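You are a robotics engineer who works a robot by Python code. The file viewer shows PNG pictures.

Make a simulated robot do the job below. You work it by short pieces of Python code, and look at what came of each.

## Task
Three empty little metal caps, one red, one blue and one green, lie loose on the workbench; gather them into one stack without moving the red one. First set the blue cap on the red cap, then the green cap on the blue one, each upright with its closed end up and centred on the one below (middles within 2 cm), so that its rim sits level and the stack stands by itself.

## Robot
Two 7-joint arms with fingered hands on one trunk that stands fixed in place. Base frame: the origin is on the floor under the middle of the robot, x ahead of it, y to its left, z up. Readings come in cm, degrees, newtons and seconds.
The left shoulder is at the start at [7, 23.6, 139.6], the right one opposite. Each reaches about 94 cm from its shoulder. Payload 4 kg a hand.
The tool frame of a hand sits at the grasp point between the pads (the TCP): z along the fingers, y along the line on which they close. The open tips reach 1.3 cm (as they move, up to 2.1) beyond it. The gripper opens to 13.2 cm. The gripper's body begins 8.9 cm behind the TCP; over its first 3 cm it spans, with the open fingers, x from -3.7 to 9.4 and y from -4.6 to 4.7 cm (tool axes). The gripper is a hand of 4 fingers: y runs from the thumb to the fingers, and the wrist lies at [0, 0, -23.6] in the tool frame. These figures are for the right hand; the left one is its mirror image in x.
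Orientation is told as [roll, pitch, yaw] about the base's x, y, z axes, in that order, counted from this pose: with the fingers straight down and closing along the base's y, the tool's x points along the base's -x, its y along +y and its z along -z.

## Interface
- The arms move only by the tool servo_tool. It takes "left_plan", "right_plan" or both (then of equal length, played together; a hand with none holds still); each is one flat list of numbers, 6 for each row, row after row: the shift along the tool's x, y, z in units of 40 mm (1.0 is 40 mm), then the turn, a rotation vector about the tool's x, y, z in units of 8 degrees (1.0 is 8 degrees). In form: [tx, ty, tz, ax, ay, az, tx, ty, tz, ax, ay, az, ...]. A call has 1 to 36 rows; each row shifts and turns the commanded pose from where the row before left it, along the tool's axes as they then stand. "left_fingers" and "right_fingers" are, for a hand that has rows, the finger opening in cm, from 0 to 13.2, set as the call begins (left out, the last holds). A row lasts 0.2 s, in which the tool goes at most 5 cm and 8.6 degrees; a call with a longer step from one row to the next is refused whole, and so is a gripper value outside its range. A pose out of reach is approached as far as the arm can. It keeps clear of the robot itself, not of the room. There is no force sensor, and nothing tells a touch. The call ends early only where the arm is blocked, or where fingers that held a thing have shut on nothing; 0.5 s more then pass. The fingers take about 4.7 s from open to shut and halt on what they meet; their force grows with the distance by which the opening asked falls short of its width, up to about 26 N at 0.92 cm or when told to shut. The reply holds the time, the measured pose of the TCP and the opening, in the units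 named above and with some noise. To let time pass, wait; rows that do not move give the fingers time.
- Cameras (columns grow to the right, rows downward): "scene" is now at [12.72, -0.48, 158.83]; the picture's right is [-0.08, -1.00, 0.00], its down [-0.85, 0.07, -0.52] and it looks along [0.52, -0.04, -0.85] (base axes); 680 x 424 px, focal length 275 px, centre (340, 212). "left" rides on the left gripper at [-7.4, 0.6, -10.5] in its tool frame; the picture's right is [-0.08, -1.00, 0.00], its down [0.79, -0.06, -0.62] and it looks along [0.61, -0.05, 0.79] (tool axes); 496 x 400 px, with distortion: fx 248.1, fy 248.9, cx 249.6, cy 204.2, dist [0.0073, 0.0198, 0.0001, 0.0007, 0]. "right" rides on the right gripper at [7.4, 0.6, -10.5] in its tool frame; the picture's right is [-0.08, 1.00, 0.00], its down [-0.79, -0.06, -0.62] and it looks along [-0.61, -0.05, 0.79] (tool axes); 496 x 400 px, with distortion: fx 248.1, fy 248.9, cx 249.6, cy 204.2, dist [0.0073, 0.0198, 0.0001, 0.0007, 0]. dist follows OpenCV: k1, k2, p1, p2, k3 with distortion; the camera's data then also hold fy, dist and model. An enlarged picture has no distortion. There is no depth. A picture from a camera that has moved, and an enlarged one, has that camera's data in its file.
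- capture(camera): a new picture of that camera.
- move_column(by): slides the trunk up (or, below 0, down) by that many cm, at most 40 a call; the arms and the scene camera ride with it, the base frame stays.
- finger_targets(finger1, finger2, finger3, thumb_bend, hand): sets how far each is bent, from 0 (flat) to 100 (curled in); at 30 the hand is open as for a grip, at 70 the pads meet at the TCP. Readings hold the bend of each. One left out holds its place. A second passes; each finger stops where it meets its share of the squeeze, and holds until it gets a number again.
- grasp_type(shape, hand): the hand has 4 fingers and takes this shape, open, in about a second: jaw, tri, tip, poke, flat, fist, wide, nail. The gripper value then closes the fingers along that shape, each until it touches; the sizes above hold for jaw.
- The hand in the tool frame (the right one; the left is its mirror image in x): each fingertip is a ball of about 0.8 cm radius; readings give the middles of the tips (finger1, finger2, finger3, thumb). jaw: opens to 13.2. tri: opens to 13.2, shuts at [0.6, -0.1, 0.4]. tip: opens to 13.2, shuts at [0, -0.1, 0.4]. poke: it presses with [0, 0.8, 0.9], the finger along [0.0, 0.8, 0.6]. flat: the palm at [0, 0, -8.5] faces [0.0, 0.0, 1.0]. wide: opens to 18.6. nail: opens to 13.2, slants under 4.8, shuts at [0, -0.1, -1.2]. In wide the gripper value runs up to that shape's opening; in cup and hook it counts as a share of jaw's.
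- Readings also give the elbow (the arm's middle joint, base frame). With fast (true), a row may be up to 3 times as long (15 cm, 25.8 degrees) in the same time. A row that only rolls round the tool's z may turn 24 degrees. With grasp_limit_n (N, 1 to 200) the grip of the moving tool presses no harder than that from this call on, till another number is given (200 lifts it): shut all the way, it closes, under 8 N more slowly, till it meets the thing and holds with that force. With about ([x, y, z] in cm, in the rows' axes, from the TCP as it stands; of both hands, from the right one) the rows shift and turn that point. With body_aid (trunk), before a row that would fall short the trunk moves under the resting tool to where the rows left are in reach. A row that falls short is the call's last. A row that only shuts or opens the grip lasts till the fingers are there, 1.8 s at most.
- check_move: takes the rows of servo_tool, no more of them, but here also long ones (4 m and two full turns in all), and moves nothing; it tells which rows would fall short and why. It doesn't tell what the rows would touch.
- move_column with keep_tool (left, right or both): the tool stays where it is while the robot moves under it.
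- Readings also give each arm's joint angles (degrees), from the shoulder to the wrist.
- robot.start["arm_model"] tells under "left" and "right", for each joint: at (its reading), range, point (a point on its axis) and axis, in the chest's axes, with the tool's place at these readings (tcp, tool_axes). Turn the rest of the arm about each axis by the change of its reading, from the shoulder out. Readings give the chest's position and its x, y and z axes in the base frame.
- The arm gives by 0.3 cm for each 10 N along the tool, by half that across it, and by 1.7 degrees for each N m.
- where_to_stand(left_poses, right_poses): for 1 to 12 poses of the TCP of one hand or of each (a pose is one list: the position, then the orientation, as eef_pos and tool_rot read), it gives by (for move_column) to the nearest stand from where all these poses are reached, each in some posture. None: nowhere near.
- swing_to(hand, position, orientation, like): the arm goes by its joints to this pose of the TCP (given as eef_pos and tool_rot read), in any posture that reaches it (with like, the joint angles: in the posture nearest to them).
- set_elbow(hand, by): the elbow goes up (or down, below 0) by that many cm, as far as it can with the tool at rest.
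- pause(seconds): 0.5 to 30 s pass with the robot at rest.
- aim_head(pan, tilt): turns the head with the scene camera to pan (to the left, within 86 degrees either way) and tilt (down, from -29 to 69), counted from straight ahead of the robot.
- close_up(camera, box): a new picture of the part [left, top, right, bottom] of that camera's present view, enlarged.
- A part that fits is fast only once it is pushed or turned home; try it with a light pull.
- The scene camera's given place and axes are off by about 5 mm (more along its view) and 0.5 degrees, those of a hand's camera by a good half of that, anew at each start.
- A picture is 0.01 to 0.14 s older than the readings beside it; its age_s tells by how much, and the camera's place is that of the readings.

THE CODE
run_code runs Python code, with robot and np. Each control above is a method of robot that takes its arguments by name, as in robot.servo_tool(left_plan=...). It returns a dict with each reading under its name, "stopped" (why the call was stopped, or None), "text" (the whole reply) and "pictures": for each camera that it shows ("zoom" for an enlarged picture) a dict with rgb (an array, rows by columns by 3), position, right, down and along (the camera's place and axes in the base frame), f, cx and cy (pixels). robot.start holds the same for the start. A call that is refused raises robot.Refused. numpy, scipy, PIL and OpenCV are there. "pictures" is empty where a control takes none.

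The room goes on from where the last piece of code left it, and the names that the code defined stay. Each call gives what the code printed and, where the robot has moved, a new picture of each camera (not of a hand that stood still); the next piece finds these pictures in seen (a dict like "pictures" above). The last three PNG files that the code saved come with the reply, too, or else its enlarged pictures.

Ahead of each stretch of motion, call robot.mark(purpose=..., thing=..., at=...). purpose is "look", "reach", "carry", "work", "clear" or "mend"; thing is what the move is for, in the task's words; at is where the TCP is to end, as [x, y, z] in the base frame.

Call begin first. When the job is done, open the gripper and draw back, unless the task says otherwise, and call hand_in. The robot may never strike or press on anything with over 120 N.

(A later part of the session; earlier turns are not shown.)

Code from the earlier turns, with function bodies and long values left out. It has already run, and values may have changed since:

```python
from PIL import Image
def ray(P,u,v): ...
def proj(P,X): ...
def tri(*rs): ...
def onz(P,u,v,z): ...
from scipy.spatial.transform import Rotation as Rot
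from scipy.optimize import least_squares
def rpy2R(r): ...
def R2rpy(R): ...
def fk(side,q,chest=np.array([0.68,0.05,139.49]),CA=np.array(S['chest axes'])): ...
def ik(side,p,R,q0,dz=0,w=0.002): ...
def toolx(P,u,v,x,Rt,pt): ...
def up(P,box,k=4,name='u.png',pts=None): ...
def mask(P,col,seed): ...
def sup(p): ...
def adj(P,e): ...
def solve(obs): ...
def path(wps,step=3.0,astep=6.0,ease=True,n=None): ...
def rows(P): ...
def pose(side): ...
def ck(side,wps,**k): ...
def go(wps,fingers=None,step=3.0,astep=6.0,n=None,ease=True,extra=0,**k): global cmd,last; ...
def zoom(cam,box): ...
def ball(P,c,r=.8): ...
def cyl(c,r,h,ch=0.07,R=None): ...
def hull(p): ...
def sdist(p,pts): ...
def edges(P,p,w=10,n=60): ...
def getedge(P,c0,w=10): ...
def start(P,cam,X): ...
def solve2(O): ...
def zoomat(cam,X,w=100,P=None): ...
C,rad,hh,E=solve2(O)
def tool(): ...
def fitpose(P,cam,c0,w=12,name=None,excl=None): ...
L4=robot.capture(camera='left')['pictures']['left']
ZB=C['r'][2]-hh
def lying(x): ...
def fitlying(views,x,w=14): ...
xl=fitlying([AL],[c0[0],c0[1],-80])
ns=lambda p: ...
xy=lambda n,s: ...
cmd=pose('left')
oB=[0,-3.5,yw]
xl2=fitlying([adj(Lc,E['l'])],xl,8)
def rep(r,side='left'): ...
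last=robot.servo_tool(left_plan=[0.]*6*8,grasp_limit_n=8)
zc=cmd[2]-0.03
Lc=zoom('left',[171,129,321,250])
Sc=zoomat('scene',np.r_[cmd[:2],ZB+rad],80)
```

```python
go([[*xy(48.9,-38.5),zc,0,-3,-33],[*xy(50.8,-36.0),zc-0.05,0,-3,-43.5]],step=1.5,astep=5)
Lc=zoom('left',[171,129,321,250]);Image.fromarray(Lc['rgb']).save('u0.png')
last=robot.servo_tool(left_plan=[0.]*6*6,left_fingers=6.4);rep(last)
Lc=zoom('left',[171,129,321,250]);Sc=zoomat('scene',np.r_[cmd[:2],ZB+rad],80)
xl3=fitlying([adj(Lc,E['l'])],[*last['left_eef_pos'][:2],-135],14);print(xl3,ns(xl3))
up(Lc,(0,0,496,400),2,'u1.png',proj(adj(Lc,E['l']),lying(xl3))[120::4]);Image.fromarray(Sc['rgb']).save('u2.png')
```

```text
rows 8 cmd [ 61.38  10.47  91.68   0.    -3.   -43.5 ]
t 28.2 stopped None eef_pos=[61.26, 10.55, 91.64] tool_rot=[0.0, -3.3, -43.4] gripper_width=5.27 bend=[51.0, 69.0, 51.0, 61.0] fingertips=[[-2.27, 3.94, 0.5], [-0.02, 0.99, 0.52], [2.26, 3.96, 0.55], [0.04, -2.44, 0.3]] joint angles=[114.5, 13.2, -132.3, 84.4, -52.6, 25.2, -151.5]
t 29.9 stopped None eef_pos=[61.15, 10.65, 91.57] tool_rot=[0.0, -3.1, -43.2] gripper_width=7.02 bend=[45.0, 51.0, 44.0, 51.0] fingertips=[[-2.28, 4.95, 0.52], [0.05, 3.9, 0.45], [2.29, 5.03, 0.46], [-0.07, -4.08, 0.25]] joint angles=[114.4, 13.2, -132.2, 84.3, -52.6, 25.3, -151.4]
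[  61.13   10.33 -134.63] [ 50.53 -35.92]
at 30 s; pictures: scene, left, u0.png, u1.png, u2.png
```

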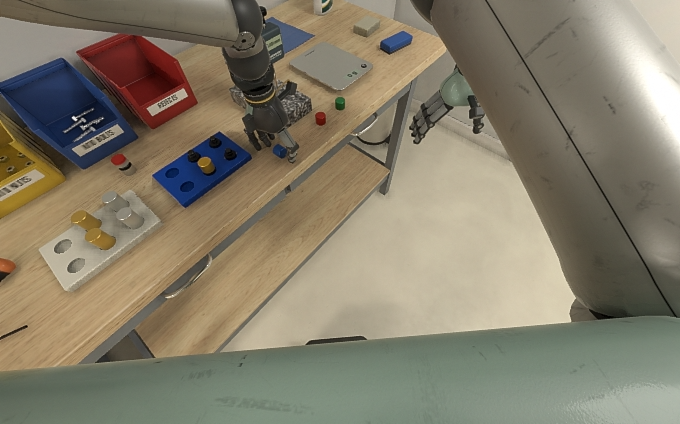

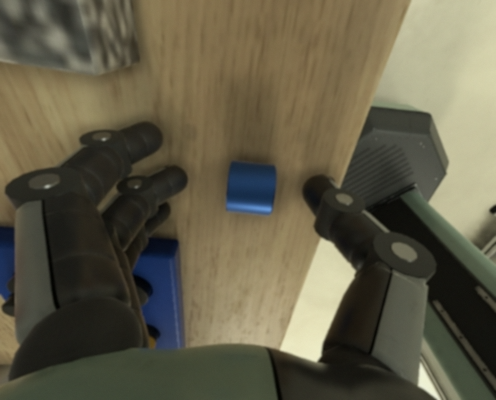

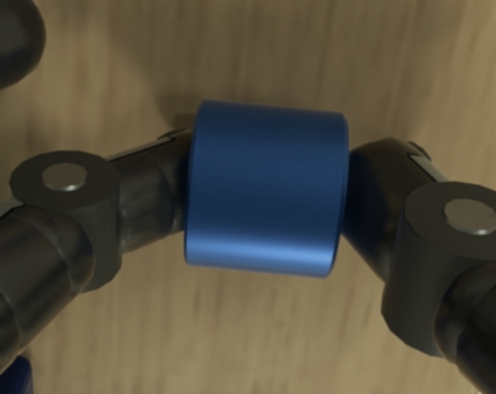

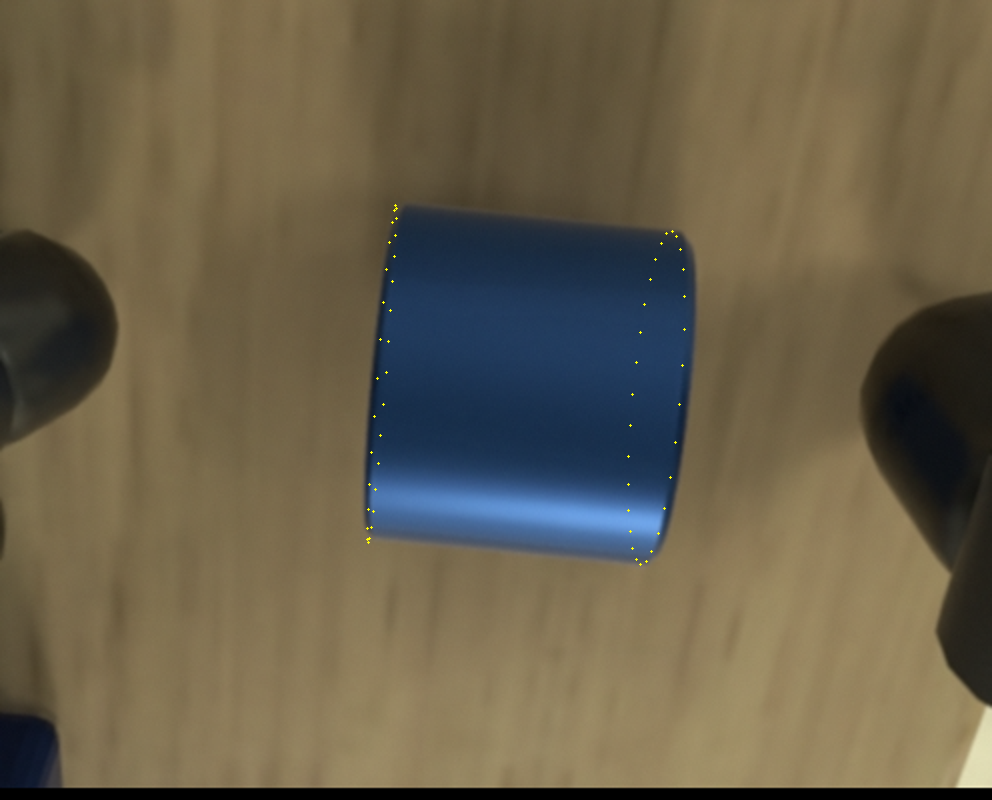

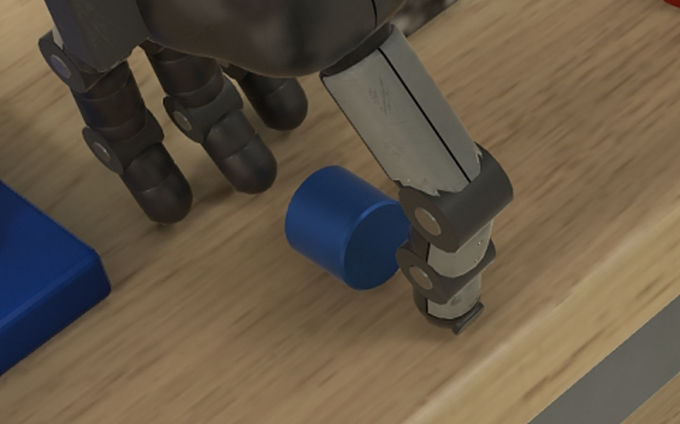

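```python
cmd=pose('left')
robot.mark(purpose='mend',thing='blue cap',at=[61.0,10.2,91.7])
go([[*xy(50.5,-35.8),94.8,0,-5,-40],[*xy(49,-36),96.8,0,-22,0],[*xy(48.0,-36),96.0,0,-48,45.4]],step=2.0,astep=7)
last=robot.grasp_type(shape='tip',hand='left');rep(last)
Rt,pt=tool();print(np.array(last['left_fingertips'])@Rt.T+pt)
Sc=zoomat('scene',np.r_[cmd[:2],ZB+3],170);Image.fromarray(Sc['rgb']).save('u2.png')
```

```text
rows 20 cmd [ 59.4    8.49  96.     0.   -48.    45.4 ]
t 34.4 stopped None eef_pos=[59.51, 8.38, 96.14] tool_rot=[0.0, -48.1, 45.3] gripper_width=6.39 bend=[51.0, 51.0, 50.0, 51.0] fingertips=[[-2.32, 4.06, 0.58], [0.05, 3.9, 0.45], [2.28, 3.99, 0.53], [0.01, -4.24, 0.35]] joint angles=[117.9, -15.7, -133.3, 92.8, -80.1, -0.8, -34.4]
t 35.3 stopped None eef_pos=[59.49, 8.38, 96.16] tool_rot=[0.0, -48.1, 45.2] gripper_width=13.12 bend=[7.0, 30.0, 6.0, 32.0] fingertips=[[-2.3, 9.68, -0.79], [0.02, 7.27, 0.61], [2.33, 9.71, -0.8], [-0.01, -7.36, 0.54]] joint angles=[117.9, -15.7, -133.3, 92.9, -80.1, -0.9, -34.5]
[[53.29 15.87 98.4 ]
 [54.64 13.82 95.74]
 [51.08 13.7  94.96]
 [65.    3.48 95.81]]
at 35 s; pictures: scene, left, u2.png
```

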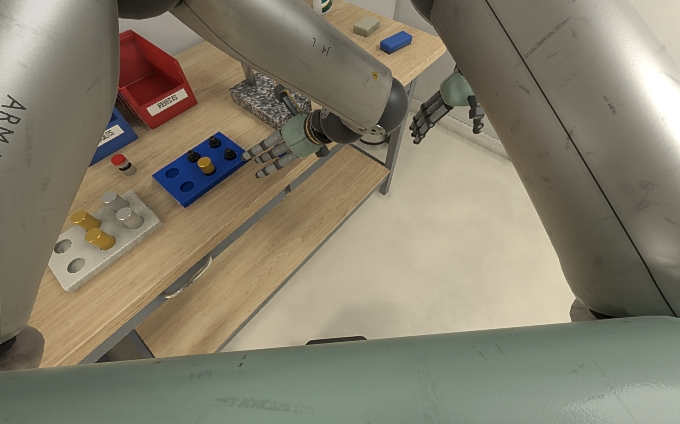

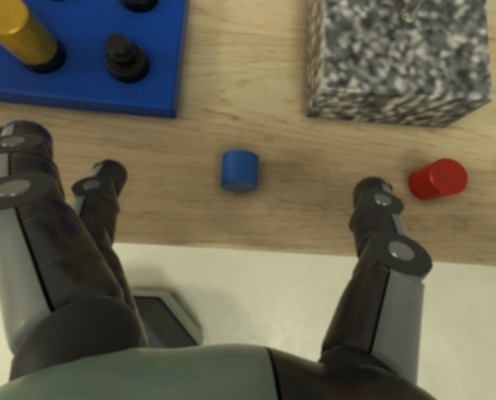

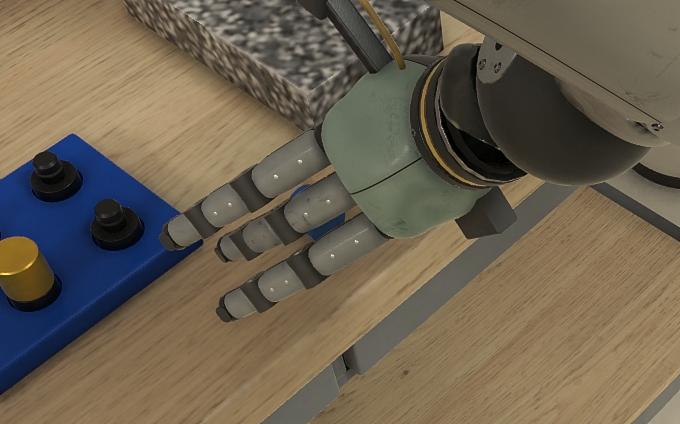

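```python
Lc=zoomat('left',np.r_[xl3[:2],ZB+rad],90)
xl4=fitlying([adj(Lc,E['l'])],xl3,12);print(xl4,ns(xl4))
RX=Rot.from_euler('x',-2.7,degrees=True).as_matrix();PP=np.array([0,0,0.42])
def ppose(P,pitch,yaw):
    R=rpy2R([0,pitch,yaw])@RX;return list(np.array(P)-R@PP)+list(R2rpy(R))
nA,sA=(ns(xl3)+ns(xl4))/2;nA-=0.15;yA=(xl3[2]+xl4[2])/2+180
w=ppose([*xy(nA,sA),ZB+rad],-44,yA);print(np.array(w))
cmd=pose('left')
go([ppose([*xy(nA-0.6,sA),ZB+rad+1.8],-44,yA),w],fingers=4.0,n=14)
Lc=zoom('left',[171,129,321,250]);A=adj(Lc,E['l'])
xl5=fitlying([A],xl4,12);print(xl5,ns(xl5))
Rt,pt=tool();tips=np.array(last['left_fingertips'])@Rt.T+pt;print(tips,'cap centre in tool',Rt.T@(np.r_[xl5[:2],ZB+rad]-pt))
up(Lc,(0,0,496,400),2,'u1.png',np.concatenate([proj(A,lying(xl5))[120::4],ball(A,tips[1]),ball(A,tips[3],.96)]))
```

```text
[  61.01   10.36 -134.22] [ 50.47 -35.82]
[ 60.77  10.02  91.68   2.7  -44.    45.58]
rows 14 cmd [ 60.77  10.02  91.68   2.7  -44.    45.58]
t 38.6 stopped None eef_pos=[60.82, 10.07, 91.53] tool_rot=[2.9, -43.9, 45.3] gripper_width=4.06 bend=[2.0, 58.0, 1.0, 57.0] fingertips=[[-2.35, 10.13, -1.08], [0.02, 2.79, 0.43], [2.39, 10.27, -1.28], [0.04, -2.99, 0.29]] joint angles=[112.2, -13.8, -136.5, 87.1, -76.6, -0.4, -38.7]
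[  61.     10.37 -134.13] [ 50.47 -35.8 ]
[[54.08 17.57 94.31]
 [58.95 12.18 91.31]
 [51.49 15.13 91.17]
 [63.13  8.18 91.18]] cap centre in tool [-0.14  0.06  0.35]
at 39 s; pictures: scene, left, u1.png
```

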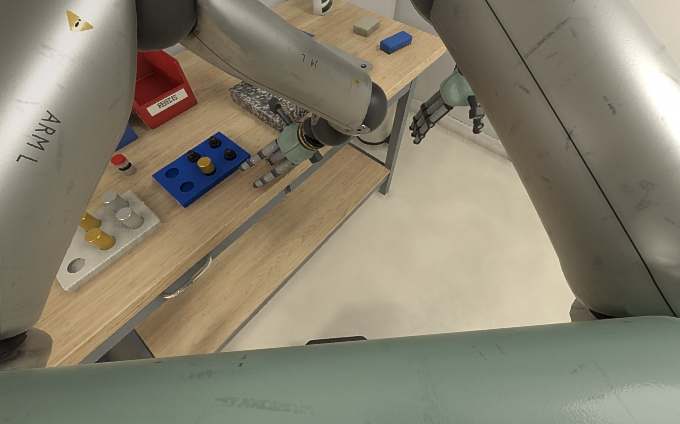

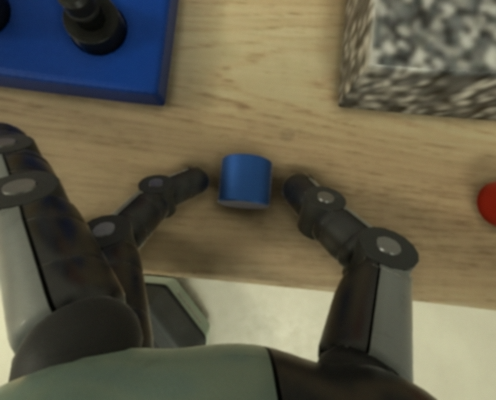

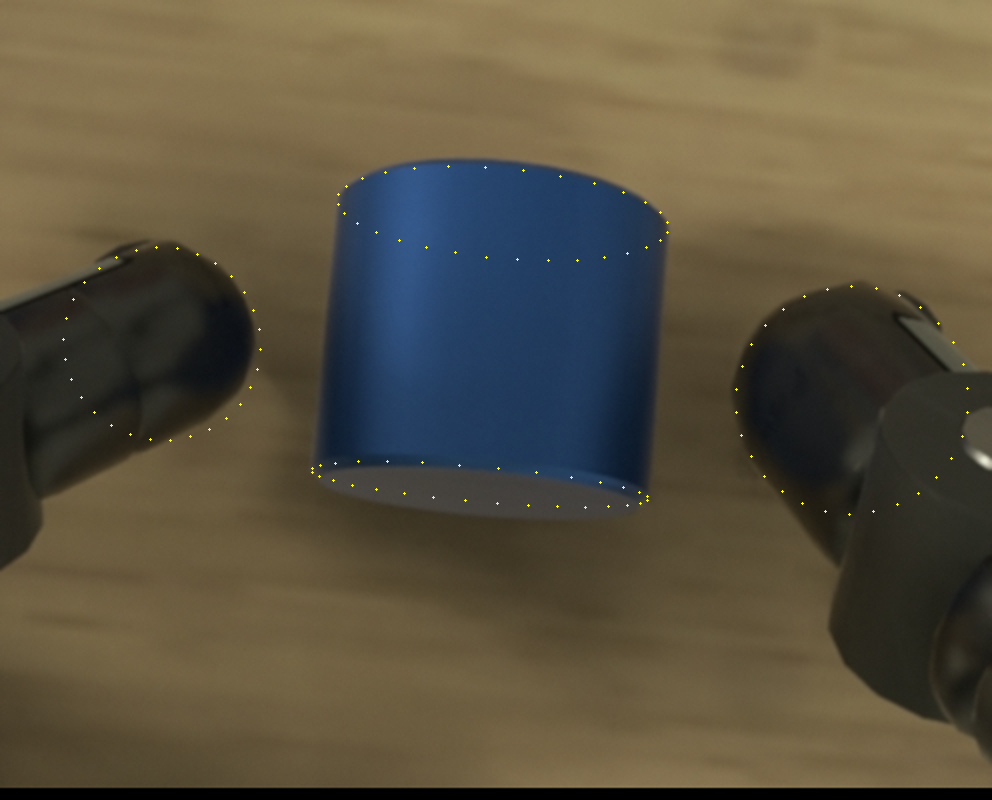

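```python
go([list(cmd[:3]+[-0.04,0.04,0.1])+list(cmd[3:])],fingers=2.2,n=1,extra=7,grasp_limit_n=3)
Lc=zoom('left',[171,129,321,250]);A=adj(Lc,E['l'])
Rt,pt=tool();tips=np.array(last['left_fingertips'])@Rt.T+pt;print(tips)
up(Lc,(0,0,496,400),2,'u1.png',np.concatenate([proj(A,lying(xl5))[120::4],ball(A,tips[1]),ball(A,tips[3],.96)]))
```

```text
rows 1 cmd [ 60.73  10.06  91.78   2.7  -44.    45.58]
t 40.4 stopped None eef_pos=[60.79, 10.02, 91.75] tool_rot=[3.2, -43.8, 45.3] gripper_width=2.64 bend=[11.0, 63.0, 11.0, 62.0] fingertips=[[-2.29, 9.31, -0.54], [0.0, 1.92, 0.46], [2.3, 9.29, -0.4], [0.0, -2.28, 0.31]] joint angles=[112.3, -13.8, -136.5, 86.9, -76.7, -0.2, -39.0]
[[54.85 17.19 94.1 ]
 [59.58 11.56 91.5 ]
 [52.6  14.9  90.82]
 [62.61  8.65 91.43]]
at 40 s; pictures: scene, left, u1.png
```

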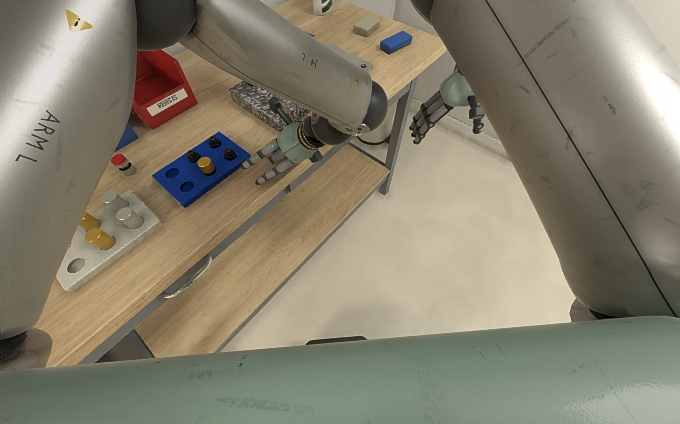

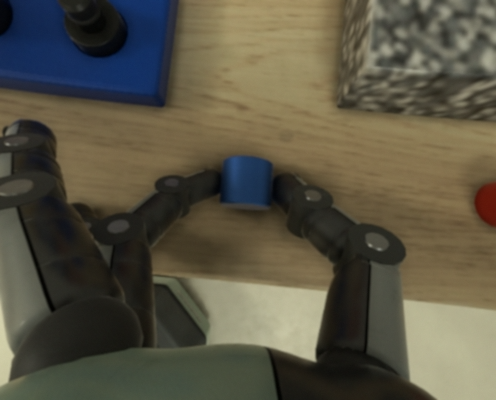

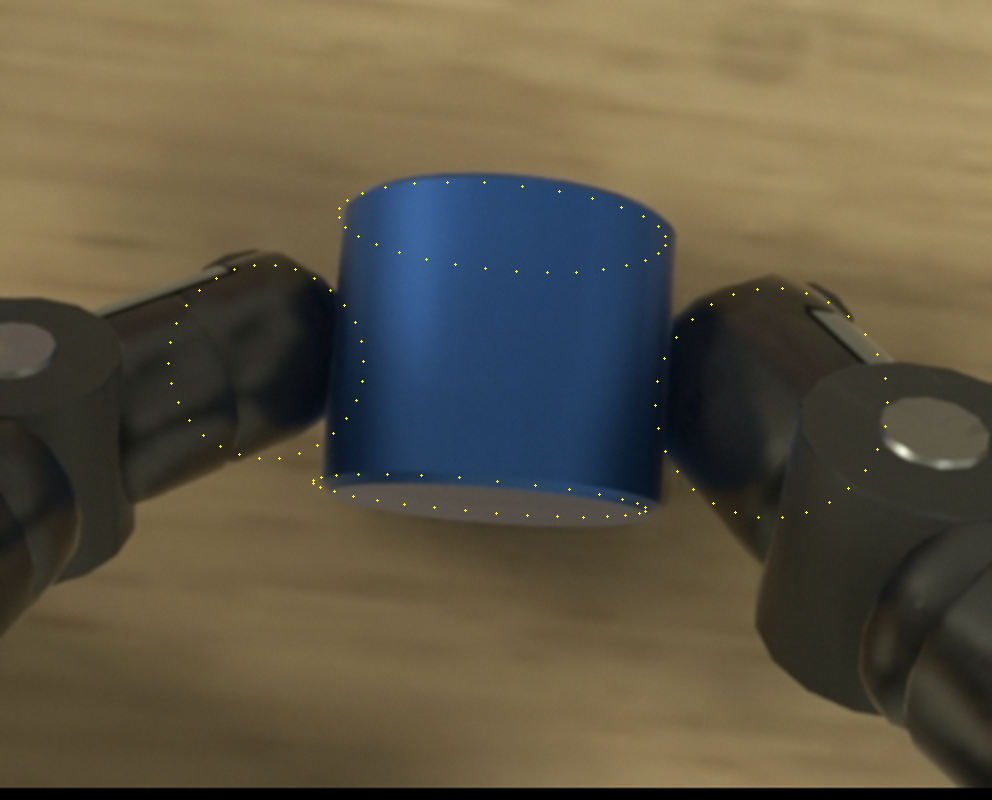

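```python
Pc=cmd[:3]+rpy2R(cmd[3:])@PP;print(Pc)
ths=[3,9.5,17,25,33,41,49,57,64.5,71,76]
hs=[2.0,2.25,2.35,2.4,2.4,2.4,2.35,2.3,2.2,2.05,1.85]
P=np.array([cmd]+[ppose([Pc[0],Pc[1],ZB+h],-44+t,yA) for t,h in zip(ths,hs)])
pl=rows(P);t=robot.check_move(left_plan=pl)['text'];print(t)
if 'every row' in t:
    last=robot.servo_tool(left_plan=pl);cmd=P[-1];rep(last)
    Lc=zoom('left',[171,129,321,250]);Sc=zoomat('scene',np.r_[Pc[:2],ZB+rad],70)
    up(Lc,(0,0,496,400),2,'u1.png');Image.fromarray(Sc['rgb']).save('u2.png')
    Rt,pt=tool();tips=np.array(last['left_fingertips'])@Rt.T+pt;print(tips)
```

```text
[60.92 10.28 91.48]
every row is in reach
left fingertips at the last pose, as now bent (base frame): [[56.2, 18.7, 91.7], [59.6, 11.6, 91.8], [53.5, 15.8, 94.1], [62.6, 8.7, 91.8]]
t 43.7 stopped None eef_pos=[61.12, 10.31, 92.03] tool_rot=[2.7, 32.0, 45.3] gripper_width=2.64 bend=[13.0, 63.0, 11.0, 62.0] fingertips=[[-2.28, 9.22, -0.35], [0.0, 1.92, 0.46], [2.3, 9.01, -0.26], [0.0, -2.28, 0.31]] joint angles=[101.2, 4.3, -140.6, 45.0, -61.2, 73.7, -90.3]
[[56.24 18.45 91.49]
 [59.6  11.54 91.72]
 [53.61 15.5  93.83]
 [62.57  8.56 91.68]]
at 44 s; pictures: scene, left, u1.png, u2.png
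```

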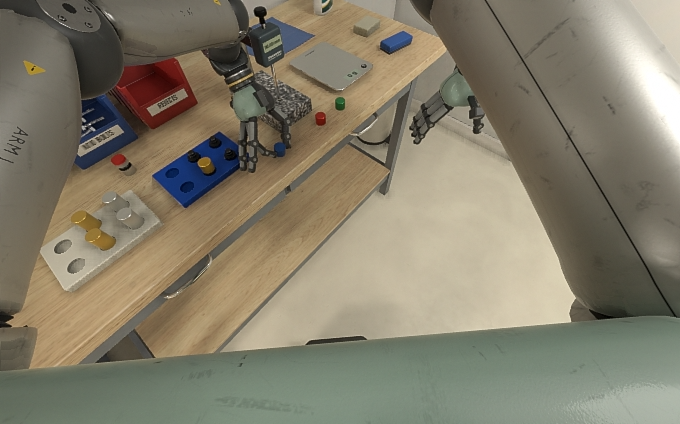

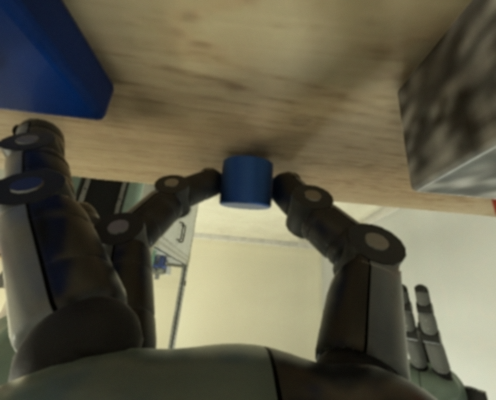

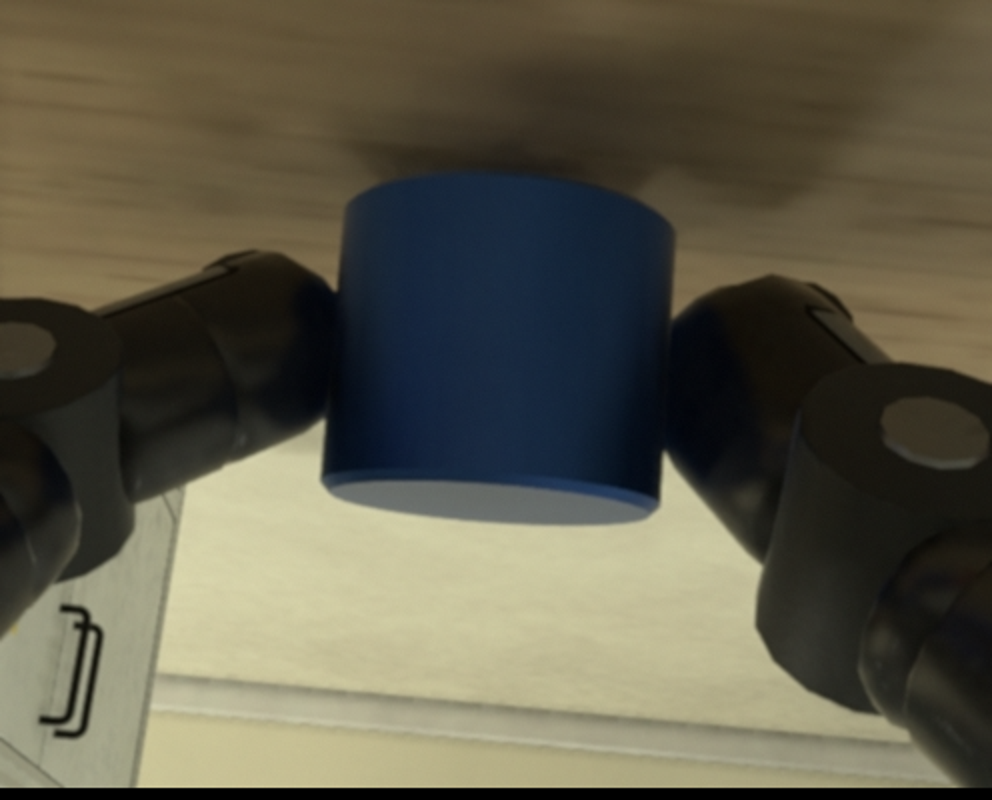

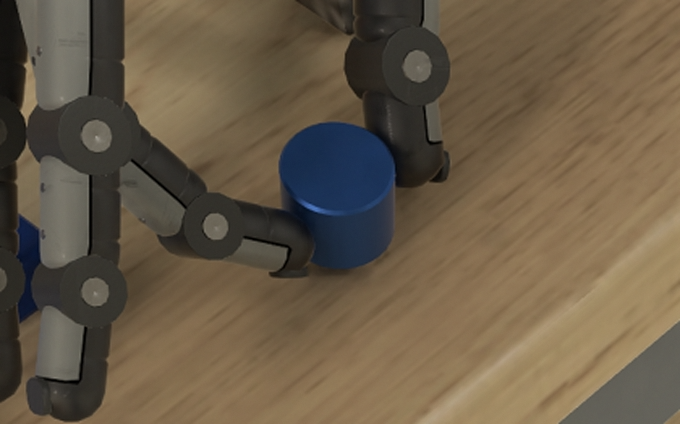

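```python
last=robot.servo_tool(left_plan=[0.]*6*3,left_fingers=4.1);rep(last)
Sc=zoomat('scene',np.r_[Pc[:2],ZB+rad],70);Image.fromarray(Sc['rgb']).save('u2.png')
Lc=zoom('left',[171,129,321,250]);hh=2.37
xb=fitpose(Lc,'l',np.r_[xy(50.6,-35.85),ZB+hh],w=20,name='u1.png');print(ns(xb))
```

```text
t 45.5 stopped None eef_pos=[61.11, 10.33, 92.04] tool_rot=[2.7, 31.9, 45.4] gripper_width=4.05 bend=[2.0, 58.0, 2.0, 58.0] fingertips=[[-2.33, 10.09, -1.02], [-0.01, 2.83, 0.5], [2.29, 10.1, -1.1], [-0.02, -3.04, 0.39]] joint angles=[101.2, 4.3, -140.7, 45.0, -61.2, 73.7, -90.3]
fit [61.32 10.53 92.32  0.54 -1.11] 90 of 90
[ 50.81 -35.91]
at 46 s; pictures: scene, left, u2.png, u1.png
```

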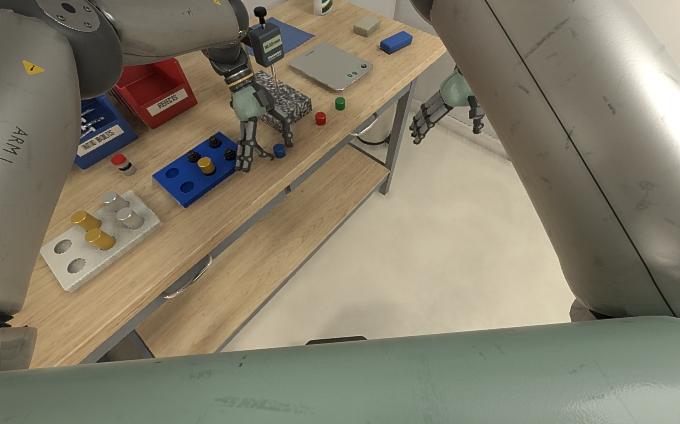

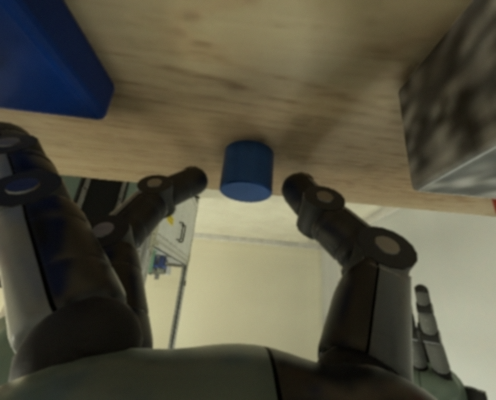

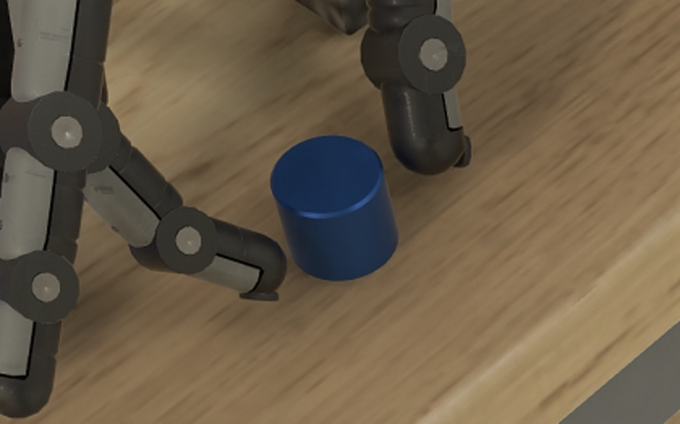

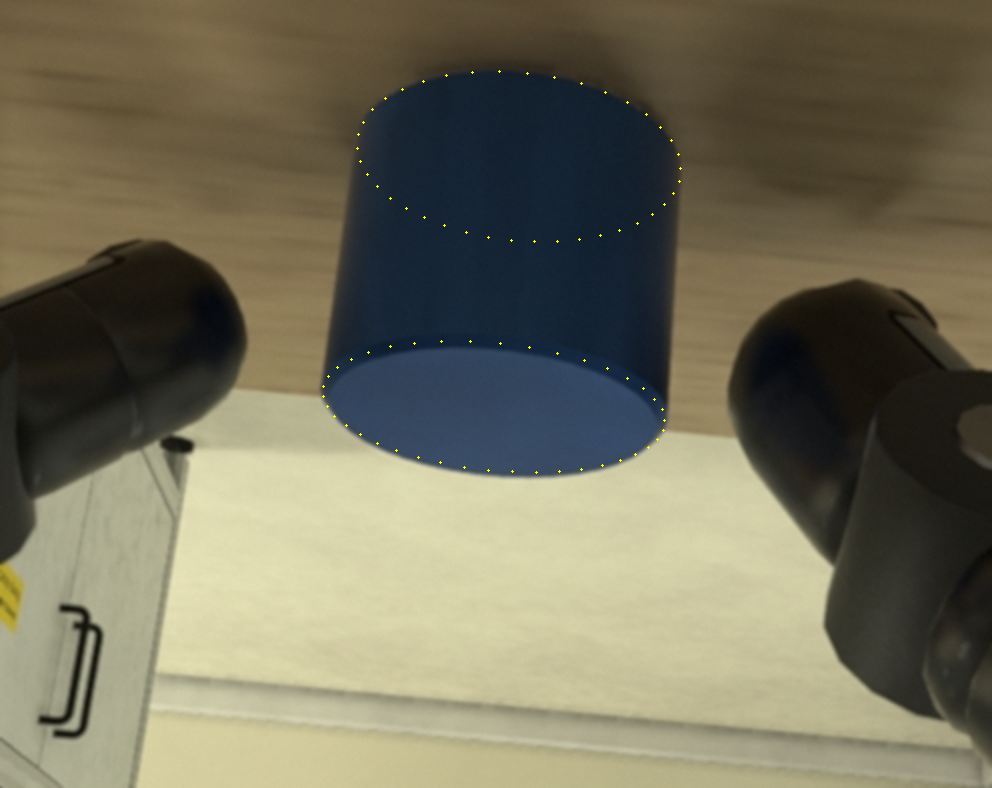

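```python
w=ppose([xb[0],xb[1],ZB+1.33],-15,yA)
robot.mark(purpose='reach',thing='blue cap',at=[float(x) for x in w[:3]])
cmd=pose('left')
go([ppose([xb[0],xb[1],ZB+1.7],8,yA),w],astep=6.5)
Lc=zoom('left',[171,129,321,250])
xb=fitpose(Lc,'l',xb[:3],w=14,name='u1.png')
Rt,pt=tool();tips=np.array(last['left_fingertips'])@Rt.T+pt;print(tips)
print('cap axis pt in tool',Rt.T@(np.r_[xb[:2],ZB+1.33]-pt), 'pinch',pt+Rt@PP)
```

```text
rows 10 cmd [ 61.26  10.44  91.73   2.7  -15.    45.58]
t 48.1 stopped None eef_pos=[61.24, 10.59, 91.91] tool_rot=[2.6, -14.9, 45.8] gripper_width=4.05 bend=[2.0, 58.0, 2.0, 58.0] fingertips=[[-2.33, 10.09, -1.02], [-0.01, 2.83, 0.5], [2.29, 10.1, -1.1], [-0.02, -3.04, 0.39]] joint angles=[111.2, 5.9, -126.0, 82.3, -69.5, 13.4, -60.7]
fit [61.35 10.61 92.29 -0.11  0.03] 85 of 90
[[55.35 18.93 93.94]
 [59.27 12.65 91.55]
 [52.22 15.72 92.83]
 [63.51  8.6  91.41]]
cap axis pt in tool [ 0.06 -0.09  0.59] pinch [61.3  10.68 91.5 ]
at 48 s; pictures: scene, left, u1.png
```

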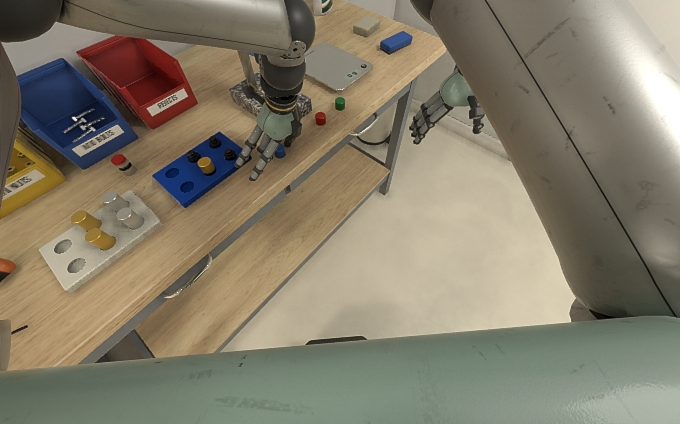

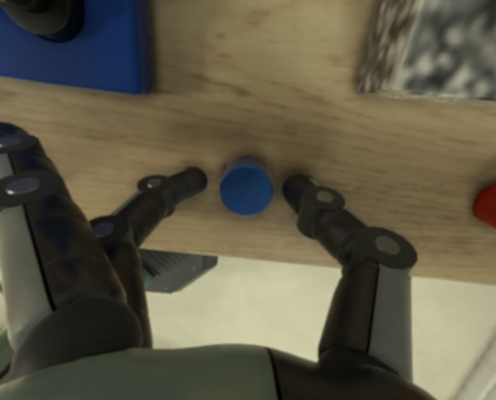

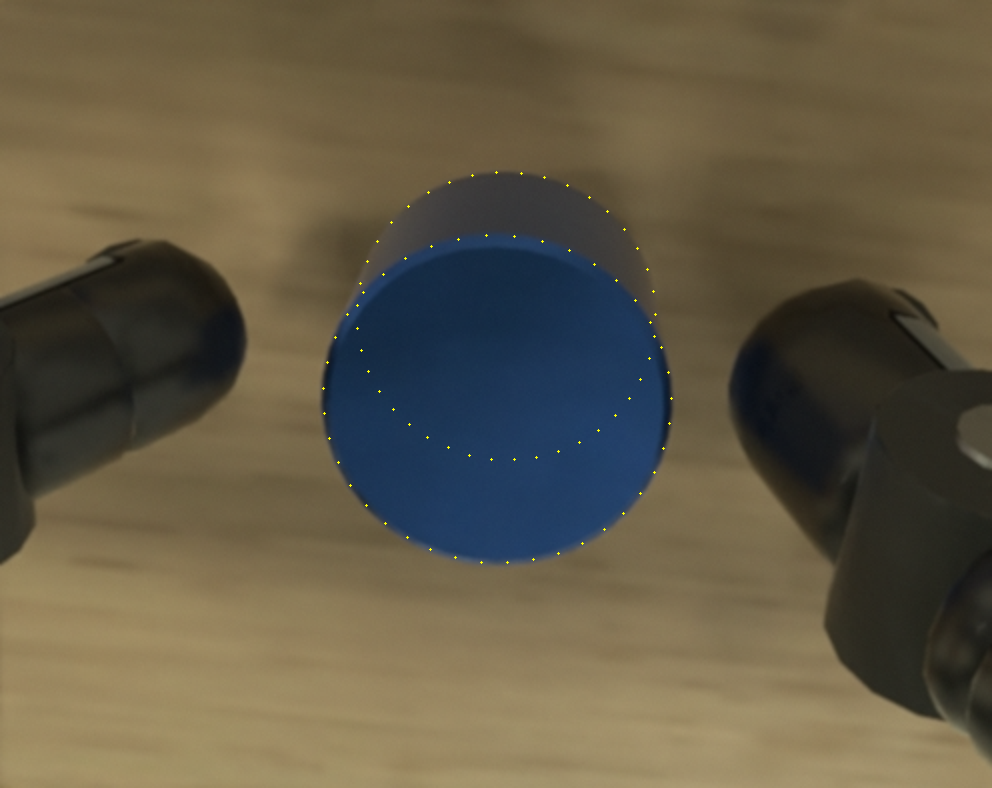

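```python
go([list(cmd[:3]+[0.03,-0.03,-0.17])+list(cmd[3:])],fingers=2.2,n=1,extra=7,grasp_limit_n=3)
Lg=zoom('left',[191,140,301,229])
xb=fitpose(Lg,'l',xb[:3],w=14,name='u1.png')
Rt,pt=tool();tips=np.array(last['left_fingertips'])@Rt.T+pt;print(tips)
def inhand(x):
    Rt,pt=tool();u=Rot.from_rotvec(np.radians([x[3],x[4],0])).apply([0,0,1.])
    return Rt.T@(x[:3]-pt),Rt.T@u
top_t,u_t=inhand(xb);print(top_t,u_t)
```

```text
rows 1 cmd [ 61.29  10.41  91.56   2.7  -15.    45.58]
t 49.8 stopped None eef_pos=[61.21, 10.5, 91.75] tool_rot=[2.6, -14.9, 45.8] gripper_width=2.54 bend=[13.0, 63.0, 12.0, 62.0] fingertips=[[-2.21, 9.23, -0.4], [0.07, 2.01, 0.58], [2.27, 9.15, -0.35], [-0.03, -2.17, 0.3]] joint angles=[110.9, 5.8, -126.0, 82.1, -69.3, 13.4, -60.7]
fit [61.42 10.7  92.51 -1.51  0.36] 78 of 90
[[55.95 18.3  93.11]
 [59.79 11.96 91.26]
 [53.   15.15 91.91]
 [62.85  9.09 91.37]]
[-0.48  0.02 -0.66] [-0.28  0.06 -0.96]
at 50 s; pictures: scene, left, u1.png
```

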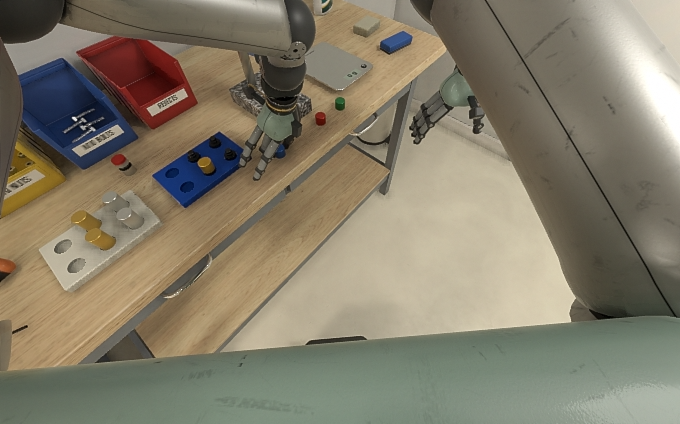

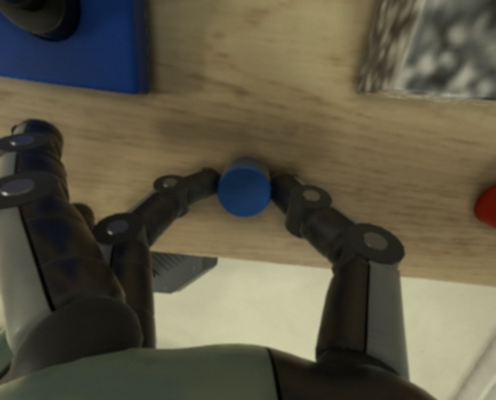

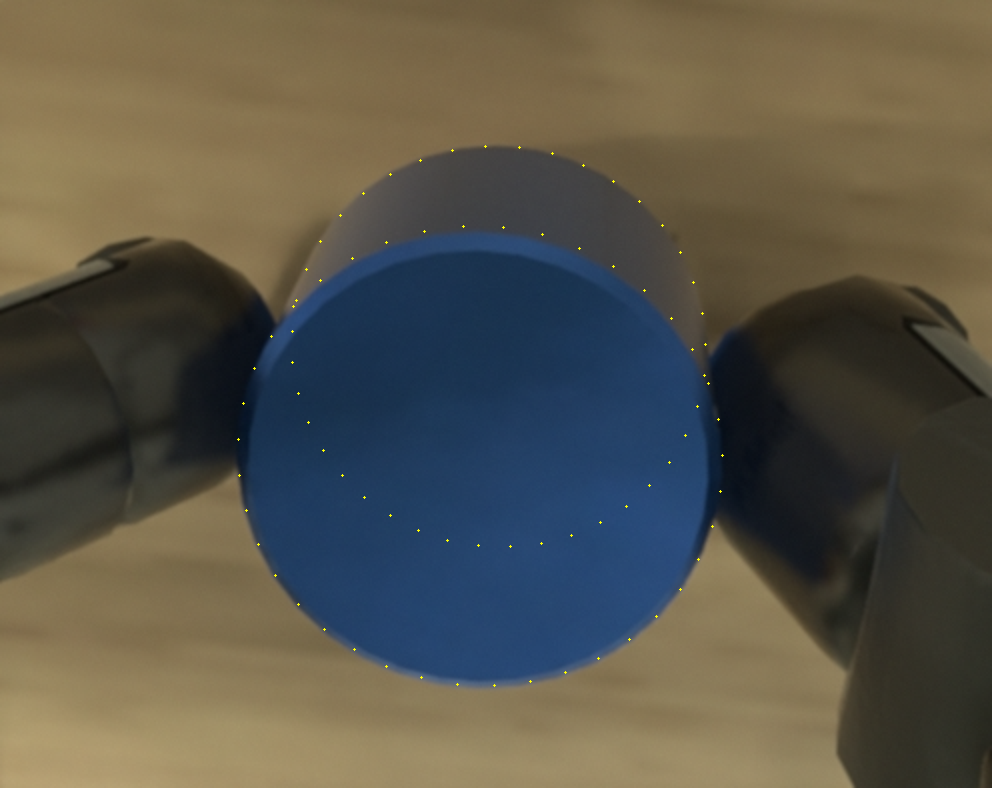

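```python
wp=ppose([*C['r'][:2],ZB+hh+1.33],-15,20)
robot.mark(purpose='carry',thing='blue cap',at=[float(x) for x in wp[:3]])
Pc=cmd[:3]+rpy2R(cmd[3:])@PP;n0,s0=ns(Pc)
go([ppose([*xy(n0,s0-0.8),Pc[2]+0.8],-15,yA),ppose([*xy(n0,-44),Pc[2]+1.6],-15,40)],step=1.5)
Lg2=zoom('left',[191,140,301,229])
ex=lambda e:(abs(e[:,1]-205)<62)
xb=fitpose(Lg2,'l',tool()[0]@top_t+tool()[1],w=10,excl=ex);print(inhand(xb))
Image.fromarray(np.hstack([Lg['rgb'],Lg2['rgb']])).save('u1.png')
```

```text
rows 8 cmd [ 66.97   4.73  93.16   2.7  -15.    40.  ]
t 52.4 stopped None eef_pos=[66.98, 4.97, 93.21] tool_rot=[2.7, -15.1, 39.9] gripper_width=2.54 bend=[14.0, 63.0, 13.0, 62.0] fingertips=[[-2.3, 8.96, -0.25], [0.07, 2.01, 0.58], [2.35, 9.1, -0.29], [-0.03, -2.17, 0.3]] joint angles=[108.3, -7.2, -129.9, 59.2, -69.1, 22.7, -74.2]
fit [67.16  5.23 94.05 -1.91  0.77] 53 of 61
(array([-0.51,  0.11, -0.73]), array([-0.29,  0.06, -0.95]))
at 52 s; pictures: scene, left, u1.png
```

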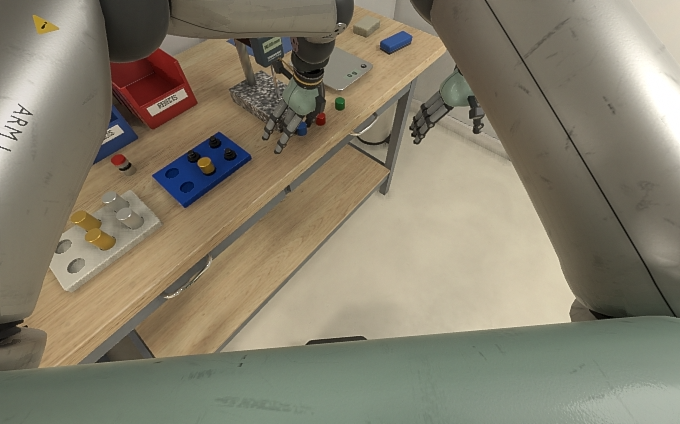

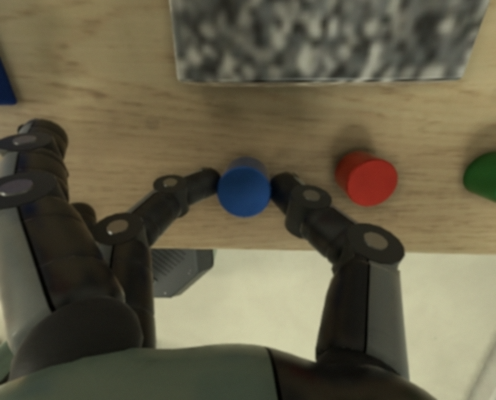

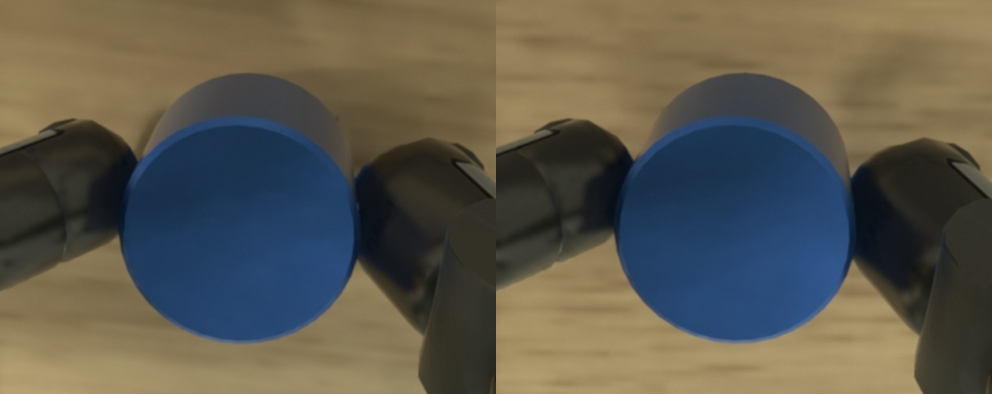

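```python
def fitz(P,cam,c0,w=12,excl=None,tilt=0.3):
    A=adj(P,E[cam]);x=np.r_[c0[:2],0,0.]
    mod=lambda x:proj(A,cyl(np.r_[x[:2],c0[2]],rad,hh,R=Rot.from_rotvec(np.radians([x[2],x[3],0])).as_matrix()))
    for ww in(w,w*.7,5,4):
        e=edges(A,mod(x),ww,90)
        if excl is not None:e=e[~excl(e)]
        x=least_squares(lambda x:np.r_[sdist(mod(x),e),x[2:]/tilt],x,loss='soft_l1',f_scale=2.).x
    d=sdist(mod(x),e);print('fitz',x,'n',len(e),'med',round(np.median(d),2),'sd',round(d.std(),2))
    return np.r_[x[:2],c0[2],x[2:]]
rad=1.395
Lr=zoomat('left',C['r']-[0,0,1],110);xr=fitz(Lr,'l',C['r'])
xb=fitz(Lg2,'l',np.r_[67.1,5.1,92.33+93.21-91.75],excl=ex,tilt=3);top_t,u_t=inhand(xb);bot_t=top_t-hh*u_t;print(top_t,u_t,bot_t)
oP=ppose([0,0,0],-15,20)[3:];Rp=rpy2R(oP)
red=(xr[:3]+C['r'])/2
tp=red-Rp@bot_t;print(red,tp)
cmd=pose('left')
go([list(cmd[:2]+0.33*(tp[:2]-cmd[:2]))+[tp[2]+1.1,oP[0],oP[1],32],list(cmd[:2]+0.8*(tp[:2]-cmd[:2]))+[tp[2]+1.2,oP[0],oP[1],22],list(tp+[0,0,0.7])+oP],step=1.3,astep=4)
Lh=zoom('left',[191,130,301,219]);Sh=zoom('scene',[285,85,360,132])
Rt,pt=tool();print('bottom at',pt+Rt@bot_t)
up(Lh,(0,0,496,400),2,'u1.png',np.r_[proj(adj(Lh,E['l']),cyl(red,rad,hh))[120::3]]);up(Sh,(0,0,680,424),2,'u2.png')
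```

```text
fitz [72.16  0.16 -0.49 -0.  ] n 90 med -0.25 sd 0.62
fitz [67.05  5.14 -0.57 -0.81] n 61 med 0.25 sd 0.79
[-0.31  0.11 -0.51] [-0.26  0.06 -0.96] [ 0.3  -0.04  1.77]
[72.18  0.12 92.33] [72.04  0.02 94.12]
rows 8 cmd [ 72.04   0.02  94.82   2.7  -15.    20.  ]
t 55.1 stopped None eef_pos=[71.96, -0.1, 94.95] tool_rot=[2.8, -15.0, 20.3] gripper_width=2.66 bend=[14.0, 63.0, 13.0, 62.0] fingertips=[[-2.3, 8.96, -0.25], [0.07, 2.01, 0.58], [2.35, 9.1, -0.29], [-0.03, -2.17, 0.3]] joint angles=[103.7, -18.5, -137.3, 35.4, -66.4, 33.5, -100.2]
bottom at [72.1   0.   93.16]
at 55 s; pictures: scene, left, u1.png, u2.png
```

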